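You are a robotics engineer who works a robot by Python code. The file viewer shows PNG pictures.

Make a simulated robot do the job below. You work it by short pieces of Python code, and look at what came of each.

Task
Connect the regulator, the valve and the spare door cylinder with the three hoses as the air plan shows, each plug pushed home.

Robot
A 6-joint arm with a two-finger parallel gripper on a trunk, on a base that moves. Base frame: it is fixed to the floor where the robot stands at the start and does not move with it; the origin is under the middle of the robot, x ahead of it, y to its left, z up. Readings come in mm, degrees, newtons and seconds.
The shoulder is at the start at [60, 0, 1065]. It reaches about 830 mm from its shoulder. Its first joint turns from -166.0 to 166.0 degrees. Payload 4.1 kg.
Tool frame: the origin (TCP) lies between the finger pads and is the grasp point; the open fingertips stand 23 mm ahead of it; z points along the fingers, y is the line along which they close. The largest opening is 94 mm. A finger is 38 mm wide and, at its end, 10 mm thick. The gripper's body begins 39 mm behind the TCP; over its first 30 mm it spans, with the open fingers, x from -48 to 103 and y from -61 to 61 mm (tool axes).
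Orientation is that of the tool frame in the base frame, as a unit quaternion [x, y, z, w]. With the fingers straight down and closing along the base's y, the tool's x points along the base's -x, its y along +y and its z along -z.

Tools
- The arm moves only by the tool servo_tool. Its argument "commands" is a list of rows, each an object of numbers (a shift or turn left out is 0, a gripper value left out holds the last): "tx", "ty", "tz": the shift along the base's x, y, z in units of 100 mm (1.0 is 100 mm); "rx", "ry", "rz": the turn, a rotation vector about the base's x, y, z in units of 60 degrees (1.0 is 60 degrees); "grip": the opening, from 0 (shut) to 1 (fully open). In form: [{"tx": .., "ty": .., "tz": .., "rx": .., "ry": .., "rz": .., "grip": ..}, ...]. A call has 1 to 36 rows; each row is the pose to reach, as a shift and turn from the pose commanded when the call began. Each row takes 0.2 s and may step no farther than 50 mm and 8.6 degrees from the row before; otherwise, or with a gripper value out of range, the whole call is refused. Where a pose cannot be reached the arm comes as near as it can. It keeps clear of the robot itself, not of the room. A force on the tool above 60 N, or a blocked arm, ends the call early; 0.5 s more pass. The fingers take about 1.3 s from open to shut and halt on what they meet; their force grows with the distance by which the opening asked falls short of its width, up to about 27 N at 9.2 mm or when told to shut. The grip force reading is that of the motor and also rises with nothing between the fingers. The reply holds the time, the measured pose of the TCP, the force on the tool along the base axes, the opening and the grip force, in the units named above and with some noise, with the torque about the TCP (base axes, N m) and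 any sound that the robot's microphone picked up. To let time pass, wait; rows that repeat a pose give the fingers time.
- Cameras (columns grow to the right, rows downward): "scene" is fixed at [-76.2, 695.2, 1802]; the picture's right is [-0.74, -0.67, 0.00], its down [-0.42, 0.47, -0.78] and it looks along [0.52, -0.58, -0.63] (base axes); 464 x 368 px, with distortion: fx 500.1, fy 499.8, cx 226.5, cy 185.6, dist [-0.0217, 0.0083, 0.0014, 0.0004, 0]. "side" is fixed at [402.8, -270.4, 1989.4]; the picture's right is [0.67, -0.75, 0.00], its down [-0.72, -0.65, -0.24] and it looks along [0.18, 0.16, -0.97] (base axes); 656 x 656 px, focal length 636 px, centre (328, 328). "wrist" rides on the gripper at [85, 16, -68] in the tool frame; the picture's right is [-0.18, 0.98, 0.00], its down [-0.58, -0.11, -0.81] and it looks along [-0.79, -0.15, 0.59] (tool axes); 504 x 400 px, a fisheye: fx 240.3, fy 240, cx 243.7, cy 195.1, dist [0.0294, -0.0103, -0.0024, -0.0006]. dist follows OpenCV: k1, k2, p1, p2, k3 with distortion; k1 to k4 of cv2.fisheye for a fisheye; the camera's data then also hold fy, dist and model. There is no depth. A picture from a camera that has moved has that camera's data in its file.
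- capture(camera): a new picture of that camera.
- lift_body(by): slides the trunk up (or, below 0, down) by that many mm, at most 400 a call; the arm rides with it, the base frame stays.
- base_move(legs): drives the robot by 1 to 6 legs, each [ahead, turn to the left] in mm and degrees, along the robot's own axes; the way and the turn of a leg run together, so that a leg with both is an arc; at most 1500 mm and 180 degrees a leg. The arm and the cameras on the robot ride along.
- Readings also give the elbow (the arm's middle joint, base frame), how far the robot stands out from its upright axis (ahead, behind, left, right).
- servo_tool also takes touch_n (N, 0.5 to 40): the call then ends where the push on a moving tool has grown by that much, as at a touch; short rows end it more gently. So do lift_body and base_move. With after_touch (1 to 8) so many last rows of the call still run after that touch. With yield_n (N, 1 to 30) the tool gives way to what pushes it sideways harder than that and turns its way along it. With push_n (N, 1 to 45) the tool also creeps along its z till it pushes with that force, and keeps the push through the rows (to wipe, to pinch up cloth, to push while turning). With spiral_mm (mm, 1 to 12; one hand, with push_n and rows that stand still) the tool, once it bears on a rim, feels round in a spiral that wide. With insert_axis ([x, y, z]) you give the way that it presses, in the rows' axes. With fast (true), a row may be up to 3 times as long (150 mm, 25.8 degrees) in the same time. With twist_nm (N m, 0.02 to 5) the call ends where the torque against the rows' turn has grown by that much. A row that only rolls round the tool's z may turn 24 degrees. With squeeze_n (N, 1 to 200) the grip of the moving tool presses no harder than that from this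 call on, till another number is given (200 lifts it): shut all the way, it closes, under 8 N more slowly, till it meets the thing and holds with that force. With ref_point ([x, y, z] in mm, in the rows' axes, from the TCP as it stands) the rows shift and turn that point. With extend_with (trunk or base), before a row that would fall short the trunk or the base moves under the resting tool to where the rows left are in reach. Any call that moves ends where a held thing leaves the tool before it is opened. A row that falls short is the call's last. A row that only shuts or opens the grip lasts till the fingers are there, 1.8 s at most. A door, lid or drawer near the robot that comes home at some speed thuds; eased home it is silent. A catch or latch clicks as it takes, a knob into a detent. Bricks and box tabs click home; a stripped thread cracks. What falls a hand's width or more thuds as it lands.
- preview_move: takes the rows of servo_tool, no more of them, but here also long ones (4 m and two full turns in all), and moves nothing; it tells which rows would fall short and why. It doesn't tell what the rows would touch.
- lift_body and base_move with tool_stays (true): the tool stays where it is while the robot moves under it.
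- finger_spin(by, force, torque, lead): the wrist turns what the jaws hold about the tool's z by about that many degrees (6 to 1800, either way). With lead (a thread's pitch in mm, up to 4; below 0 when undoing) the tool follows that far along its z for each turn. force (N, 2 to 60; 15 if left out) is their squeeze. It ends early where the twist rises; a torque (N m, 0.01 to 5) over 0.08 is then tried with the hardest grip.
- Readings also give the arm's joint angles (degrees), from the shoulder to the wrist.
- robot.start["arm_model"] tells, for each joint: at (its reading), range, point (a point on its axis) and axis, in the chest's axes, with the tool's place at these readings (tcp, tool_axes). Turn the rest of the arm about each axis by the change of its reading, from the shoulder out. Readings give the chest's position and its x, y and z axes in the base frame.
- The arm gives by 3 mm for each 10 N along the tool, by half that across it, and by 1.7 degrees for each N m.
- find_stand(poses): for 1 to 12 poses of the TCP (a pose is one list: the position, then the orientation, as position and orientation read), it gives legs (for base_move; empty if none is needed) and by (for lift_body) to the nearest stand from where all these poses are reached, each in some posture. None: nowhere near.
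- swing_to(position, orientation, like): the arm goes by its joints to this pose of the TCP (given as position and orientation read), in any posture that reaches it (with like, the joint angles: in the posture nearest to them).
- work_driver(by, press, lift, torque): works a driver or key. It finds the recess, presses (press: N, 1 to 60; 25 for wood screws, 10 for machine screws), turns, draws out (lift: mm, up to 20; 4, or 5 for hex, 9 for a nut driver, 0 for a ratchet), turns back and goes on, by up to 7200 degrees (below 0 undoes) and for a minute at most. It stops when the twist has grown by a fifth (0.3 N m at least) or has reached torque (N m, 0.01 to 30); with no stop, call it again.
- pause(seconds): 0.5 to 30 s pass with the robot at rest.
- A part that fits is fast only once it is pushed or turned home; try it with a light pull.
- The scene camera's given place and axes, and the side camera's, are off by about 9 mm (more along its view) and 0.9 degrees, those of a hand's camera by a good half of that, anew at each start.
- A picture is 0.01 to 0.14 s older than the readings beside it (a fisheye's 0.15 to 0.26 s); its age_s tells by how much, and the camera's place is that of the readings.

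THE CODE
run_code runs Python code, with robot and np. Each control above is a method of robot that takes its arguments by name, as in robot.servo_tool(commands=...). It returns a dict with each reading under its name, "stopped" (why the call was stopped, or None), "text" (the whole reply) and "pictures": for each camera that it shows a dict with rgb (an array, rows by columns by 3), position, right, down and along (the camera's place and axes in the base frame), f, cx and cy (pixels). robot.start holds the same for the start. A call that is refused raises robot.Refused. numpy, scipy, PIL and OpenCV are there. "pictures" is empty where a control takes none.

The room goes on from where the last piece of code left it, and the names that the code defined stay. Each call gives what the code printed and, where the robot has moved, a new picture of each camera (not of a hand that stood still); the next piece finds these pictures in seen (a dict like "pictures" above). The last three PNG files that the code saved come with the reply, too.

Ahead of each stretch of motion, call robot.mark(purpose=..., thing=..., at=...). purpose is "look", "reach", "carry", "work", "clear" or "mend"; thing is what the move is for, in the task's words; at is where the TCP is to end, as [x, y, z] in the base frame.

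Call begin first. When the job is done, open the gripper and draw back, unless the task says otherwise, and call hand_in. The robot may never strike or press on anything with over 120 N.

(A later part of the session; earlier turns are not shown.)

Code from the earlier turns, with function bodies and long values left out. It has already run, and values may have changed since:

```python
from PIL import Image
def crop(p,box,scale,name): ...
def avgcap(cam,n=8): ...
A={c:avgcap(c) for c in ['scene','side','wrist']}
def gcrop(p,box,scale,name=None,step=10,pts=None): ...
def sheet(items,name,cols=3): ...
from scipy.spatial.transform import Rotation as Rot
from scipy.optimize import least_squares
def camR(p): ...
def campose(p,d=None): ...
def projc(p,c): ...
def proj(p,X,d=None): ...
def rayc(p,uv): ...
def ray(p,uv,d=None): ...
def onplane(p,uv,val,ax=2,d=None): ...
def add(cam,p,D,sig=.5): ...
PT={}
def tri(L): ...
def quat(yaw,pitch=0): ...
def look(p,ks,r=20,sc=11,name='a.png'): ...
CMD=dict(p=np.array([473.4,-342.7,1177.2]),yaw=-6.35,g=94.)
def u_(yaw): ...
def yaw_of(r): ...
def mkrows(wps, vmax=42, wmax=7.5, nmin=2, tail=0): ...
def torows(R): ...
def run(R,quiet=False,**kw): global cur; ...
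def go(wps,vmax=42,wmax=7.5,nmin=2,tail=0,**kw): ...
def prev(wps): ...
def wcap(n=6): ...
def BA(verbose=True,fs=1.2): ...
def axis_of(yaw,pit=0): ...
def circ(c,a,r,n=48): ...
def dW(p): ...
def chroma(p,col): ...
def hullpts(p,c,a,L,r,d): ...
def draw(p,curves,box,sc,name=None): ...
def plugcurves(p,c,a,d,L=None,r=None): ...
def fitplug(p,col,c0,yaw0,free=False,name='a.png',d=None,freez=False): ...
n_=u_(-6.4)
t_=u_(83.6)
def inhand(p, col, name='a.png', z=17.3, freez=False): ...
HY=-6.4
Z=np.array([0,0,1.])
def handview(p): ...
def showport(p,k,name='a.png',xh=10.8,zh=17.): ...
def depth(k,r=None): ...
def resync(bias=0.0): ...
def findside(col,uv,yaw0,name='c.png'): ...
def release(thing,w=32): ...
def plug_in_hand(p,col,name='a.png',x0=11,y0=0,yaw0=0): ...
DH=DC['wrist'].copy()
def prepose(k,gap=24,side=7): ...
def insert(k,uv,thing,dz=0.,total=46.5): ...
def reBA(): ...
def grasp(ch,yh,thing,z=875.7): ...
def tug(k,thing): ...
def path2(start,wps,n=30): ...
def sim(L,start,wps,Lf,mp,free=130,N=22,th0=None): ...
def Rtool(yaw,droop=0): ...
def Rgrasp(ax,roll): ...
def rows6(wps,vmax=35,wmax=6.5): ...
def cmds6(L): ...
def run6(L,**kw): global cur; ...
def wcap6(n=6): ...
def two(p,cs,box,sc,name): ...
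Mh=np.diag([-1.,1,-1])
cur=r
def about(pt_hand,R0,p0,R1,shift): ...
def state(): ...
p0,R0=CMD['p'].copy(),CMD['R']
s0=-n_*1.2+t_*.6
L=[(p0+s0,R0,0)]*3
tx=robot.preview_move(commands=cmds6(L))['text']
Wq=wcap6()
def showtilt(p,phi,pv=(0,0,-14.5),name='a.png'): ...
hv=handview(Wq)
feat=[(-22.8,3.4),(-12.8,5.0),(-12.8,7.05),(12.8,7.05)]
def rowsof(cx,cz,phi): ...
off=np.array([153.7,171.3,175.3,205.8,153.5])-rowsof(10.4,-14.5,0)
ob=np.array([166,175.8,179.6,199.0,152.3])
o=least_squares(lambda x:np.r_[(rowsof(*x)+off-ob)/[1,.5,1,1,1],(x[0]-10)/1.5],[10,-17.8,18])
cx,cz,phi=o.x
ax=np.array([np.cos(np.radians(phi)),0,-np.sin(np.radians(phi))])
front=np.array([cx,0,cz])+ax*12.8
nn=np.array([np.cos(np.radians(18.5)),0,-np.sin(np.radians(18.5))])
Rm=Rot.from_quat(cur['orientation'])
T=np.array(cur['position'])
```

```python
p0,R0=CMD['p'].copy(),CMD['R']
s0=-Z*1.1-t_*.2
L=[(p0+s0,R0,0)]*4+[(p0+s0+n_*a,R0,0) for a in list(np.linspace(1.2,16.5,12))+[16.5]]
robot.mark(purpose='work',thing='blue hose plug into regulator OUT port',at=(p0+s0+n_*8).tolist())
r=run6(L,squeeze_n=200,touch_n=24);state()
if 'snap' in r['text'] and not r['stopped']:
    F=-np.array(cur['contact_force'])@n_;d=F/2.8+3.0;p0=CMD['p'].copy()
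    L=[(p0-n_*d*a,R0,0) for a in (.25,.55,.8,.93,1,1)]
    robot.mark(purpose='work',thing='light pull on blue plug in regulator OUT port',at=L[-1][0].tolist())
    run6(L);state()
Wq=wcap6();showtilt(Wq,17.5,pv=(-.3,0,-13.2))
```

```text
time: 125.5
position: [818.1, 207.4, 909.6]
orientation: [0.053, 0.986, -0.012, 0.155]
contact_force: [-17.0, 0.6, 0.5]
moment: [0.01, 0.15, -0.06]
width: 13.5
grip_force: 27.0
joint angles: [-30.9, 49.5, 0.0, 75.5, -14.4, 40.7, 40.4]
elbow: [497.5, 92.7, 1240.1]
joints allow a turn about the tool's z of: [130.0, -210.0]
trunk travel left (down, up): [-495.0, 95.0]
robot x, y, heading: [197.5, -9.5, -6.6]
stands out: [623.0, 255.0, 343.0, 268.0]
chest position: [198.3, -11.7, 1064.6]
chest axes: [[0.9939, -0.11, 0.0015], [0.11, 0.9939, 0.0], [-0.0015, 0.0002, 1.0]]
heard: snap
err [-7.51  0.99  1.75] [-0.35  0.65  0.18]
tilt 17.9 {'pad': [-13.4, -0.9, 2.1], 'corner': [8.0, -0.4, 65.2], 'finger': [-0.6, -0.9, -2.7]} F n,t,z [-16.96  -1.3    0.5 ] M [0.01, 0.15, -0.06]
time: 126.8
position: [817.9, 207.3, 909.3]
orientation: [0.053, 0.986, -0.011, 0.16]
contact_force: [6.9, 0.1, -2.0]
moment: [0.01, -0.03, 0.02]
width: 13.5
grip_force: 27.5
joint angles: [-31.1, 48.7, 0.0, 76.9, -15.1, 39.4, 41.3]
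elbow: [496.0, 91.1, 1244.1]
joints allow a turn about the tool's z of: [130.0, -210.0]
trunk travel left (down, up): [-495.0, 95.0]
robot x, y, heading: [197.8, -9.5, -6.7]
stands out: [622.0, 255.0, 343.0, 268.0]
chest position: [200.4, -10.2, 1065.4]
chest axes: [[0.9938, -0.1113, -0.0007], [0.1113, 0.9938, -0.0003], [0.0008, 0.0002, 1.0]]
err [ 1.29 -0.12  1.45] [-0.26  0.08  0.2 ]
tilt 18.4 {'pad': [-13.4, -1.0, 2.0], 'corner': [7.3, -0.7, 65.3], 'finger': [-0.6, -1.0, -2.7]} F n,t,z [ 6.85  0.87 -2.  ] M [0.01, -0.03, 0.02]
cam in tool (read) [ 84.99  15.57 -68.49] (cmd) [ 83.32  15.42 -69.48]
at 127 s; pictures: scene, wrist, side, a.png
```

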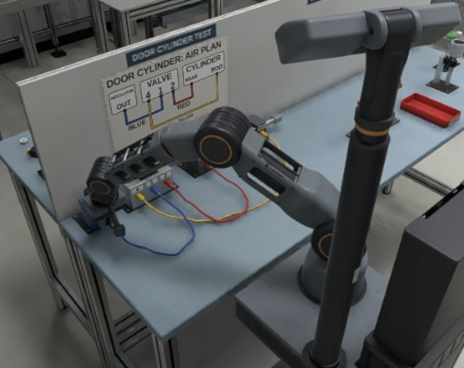

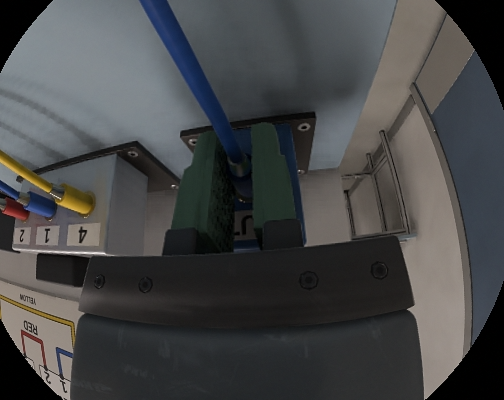

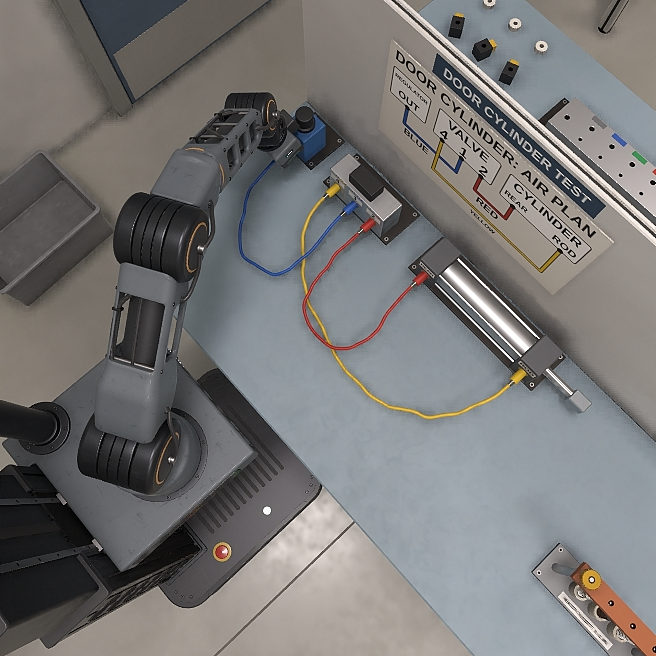

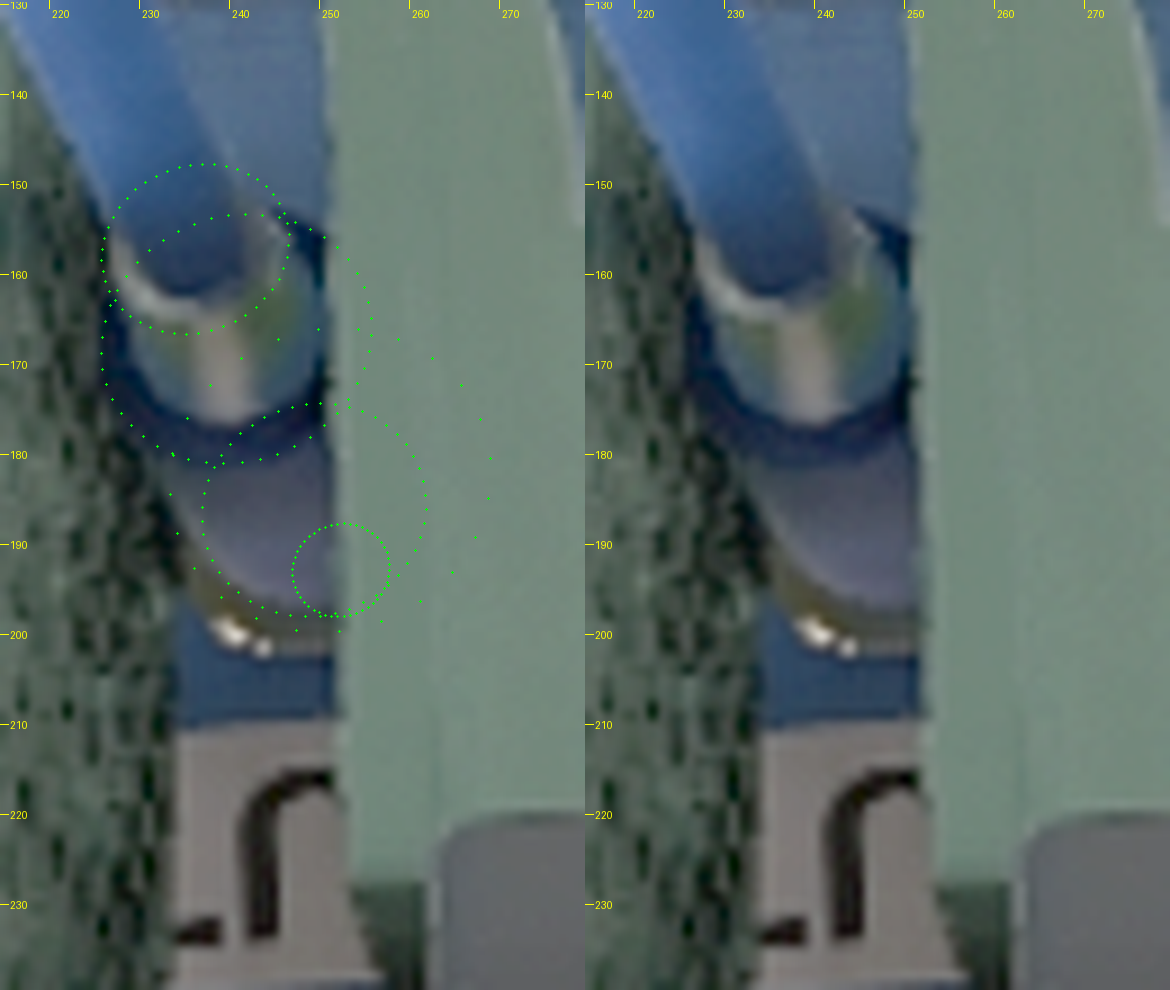

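```python
p0,R0=CMD['p'].copy(),CMD['R']
end=np.array([600,190,1070.])
robot.mark(purpose='clear',thing='blue hose plug in regulator OUT port',at=end.tolist())
run6([(p0,R0,32)])
Wr=wcap6();gcrop(Wr,(170,110,330,260),6,'a.png')
L=rows6([(p0-n_*16+Z*22,R0,34),(p0-n_*55+Z*70,Rtool(HY,-14),52),(end,Rtool(HY,0),94)],vmax=36)
tx=robot.preview_move(commands=cmds6(L))['text'];print(tx);assert tx=='every row is in reach'
run6(L)
WF=wcap6();SF=avgcap('side',8);SC=avgcap('scene',8)
a=gcrop(SF,(220,90,600,430),3,step=20);a.save('b.png')
D=np.abs(SF['rgb'].astype(float)*A['side']['rgb'][200:300,560:650].mean()/SF['rgb'][200:300,560:650].mean()-A['side']['rgb']).max(2)
Image.fromarray(np.clip(D*4,0,255).astype(np.uint8)).resize((984,984)).save('c.png')
```

```text
time: 128.4
position: [818.1, 207.5, 909.2]
orientation: [0.053, 0.986, -0.011, 0.16]
contact_force: [-0.5, -0.4, -0.1]
mean force: [-0.04, -0.28, 0.24]
moment: [-0.01, -0.01, -0.04]
width: 31.8
grip_force: 0.0
joint angles: [-31.0, 48.9, 0.0, 76.7, -15.1, 39.4, 41.2]
elbow: [494.5, 90.4, 1244.3]
joints allow a turn about the tool's z of: [130.0, -210.0]
trunk travel left (down, up): [-495.0, 95.0]
robot x, y, heading: [197.6, -9.5, -6.6]
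stands out: [622.0, 255.0, 342.0, 268.0]
chest position: [199.7, -11.9, 1064.9]
chest axes: [[0.9939, -0.1102, 0.0], [0.1102, 0.9939, -0.0001], [0.0, 0.0001, 1.0]]
err [1.49 0.08 1.35] [-0.26  0.08  0.2 ]
cam in tool (read) [ 85.11  15.46 -68.42] (cmd) [ 83.3   15.53 -69.26]
every row is in reach
time: 130.8
position: [599.2, 191.6, 1071.7]
orientation: [0.055, 0.998, 0.002, -0.001]
contact_force: [-1.1, -0.1, -1.0]
moment: [0.03, -0.03, 0.01]
width: 92.1
grip_force: 0.1
joint angles: [-37.8, 8.5, 0.0, 108.4, 0.2, 63.2, 37.8]
elbow: [329.5, 24.1, 1370.9]
joints allow a turn about the tool's z of: [130.0, -210.0]
trunk travel left (down, up): [-495.0, 95.0]
robot x, y, heading: [197.6, -9.5, -6.6]
stands out: [429.0, 255.0, 305.0, 268.0]
chest position: [199.6, -11.9, 1064.9]
chest axes: [[0.9939, -0.1103, 0.0001], [0.1103, 0.9939, -0.0001], [-0.0001, 0.0001, 1.0]]
err [-0.8  1.6  1.7] [0.24 0.1  0.09]
cam in tool (read) [ 85.94  16.33 -67.85] (cmd) [ 86.78  17.43 -69.8 ]
at 131 s; pictures: scene, wrist, side, a.png, b.png, c.png
```

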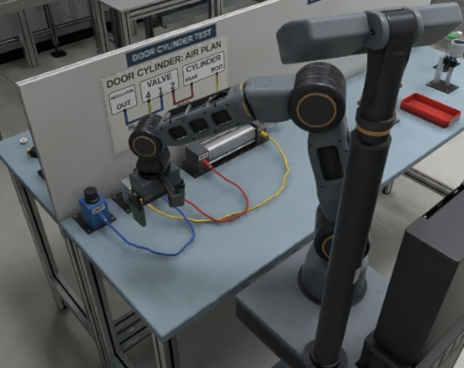

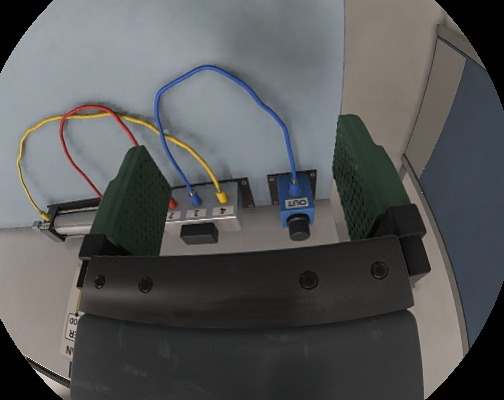

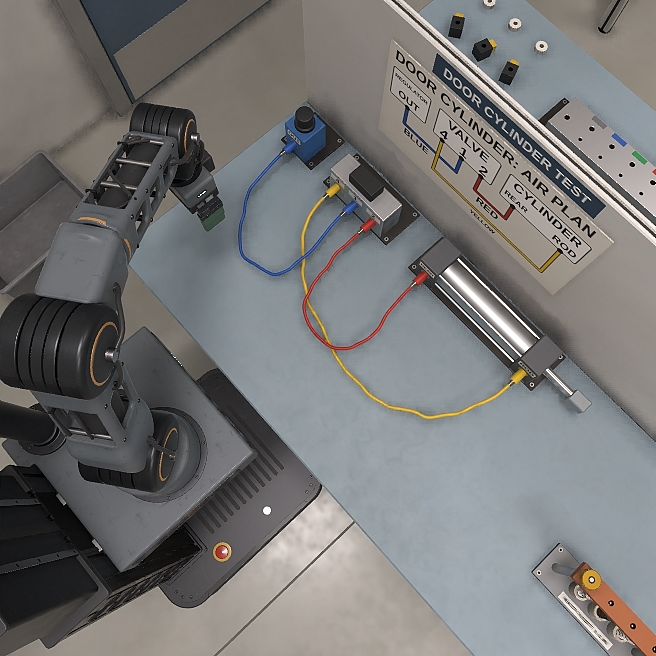

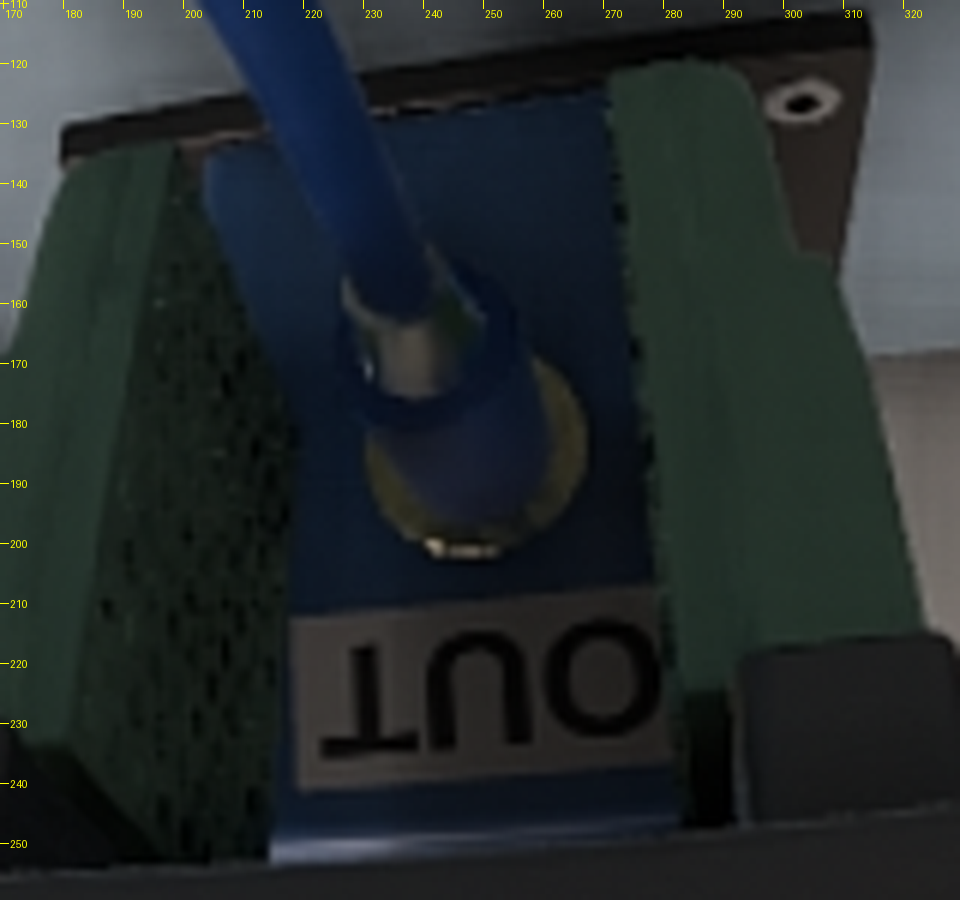

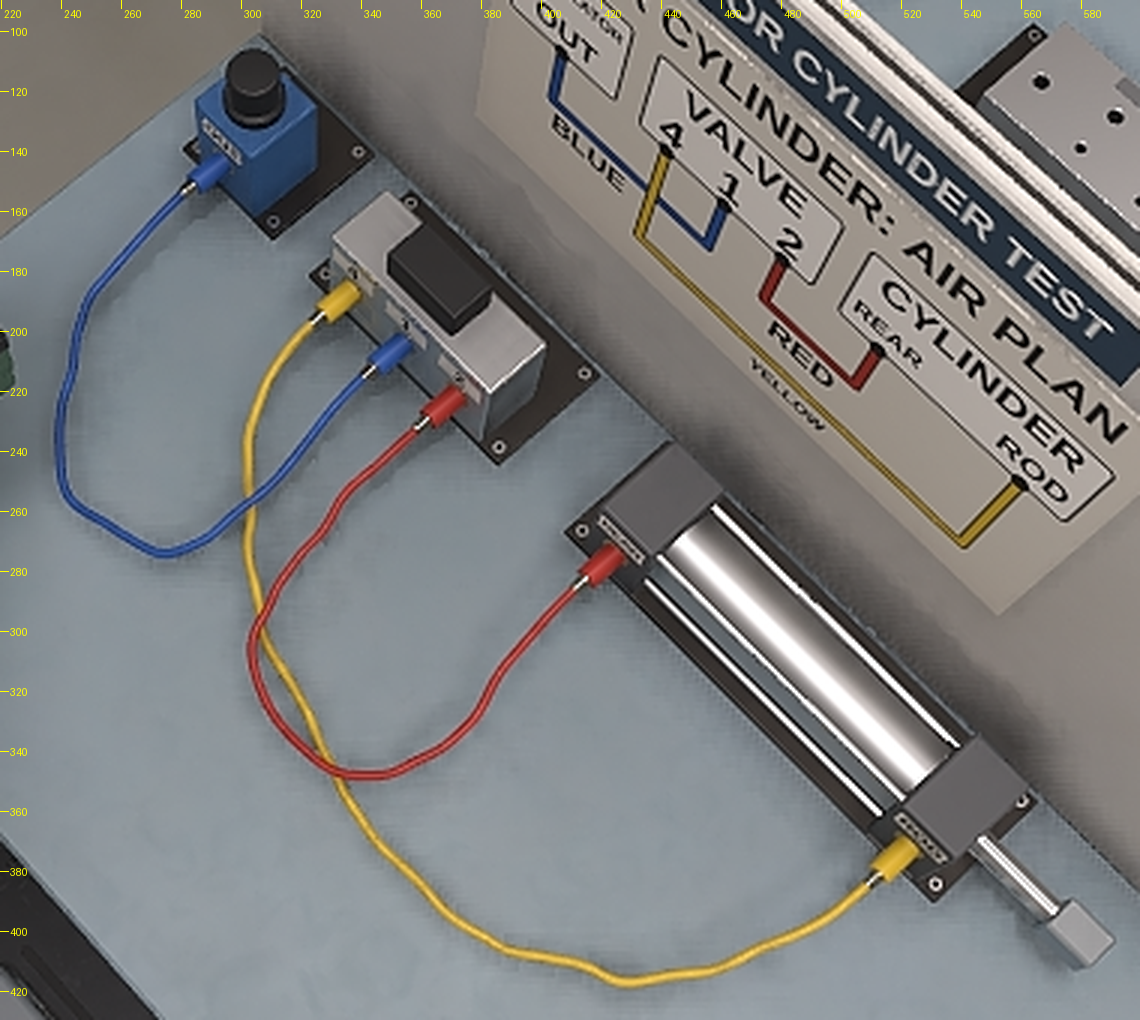

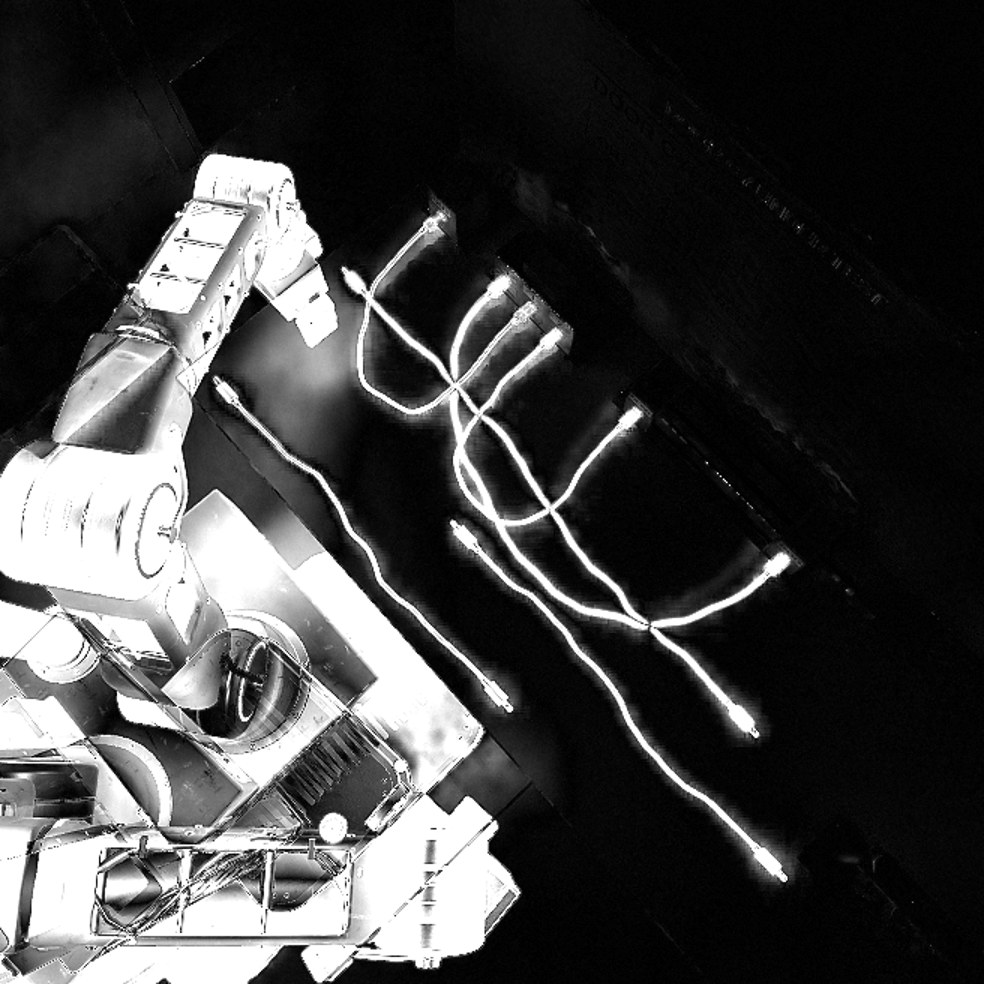

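Request:
hand_in()

```text
Handed in.
```

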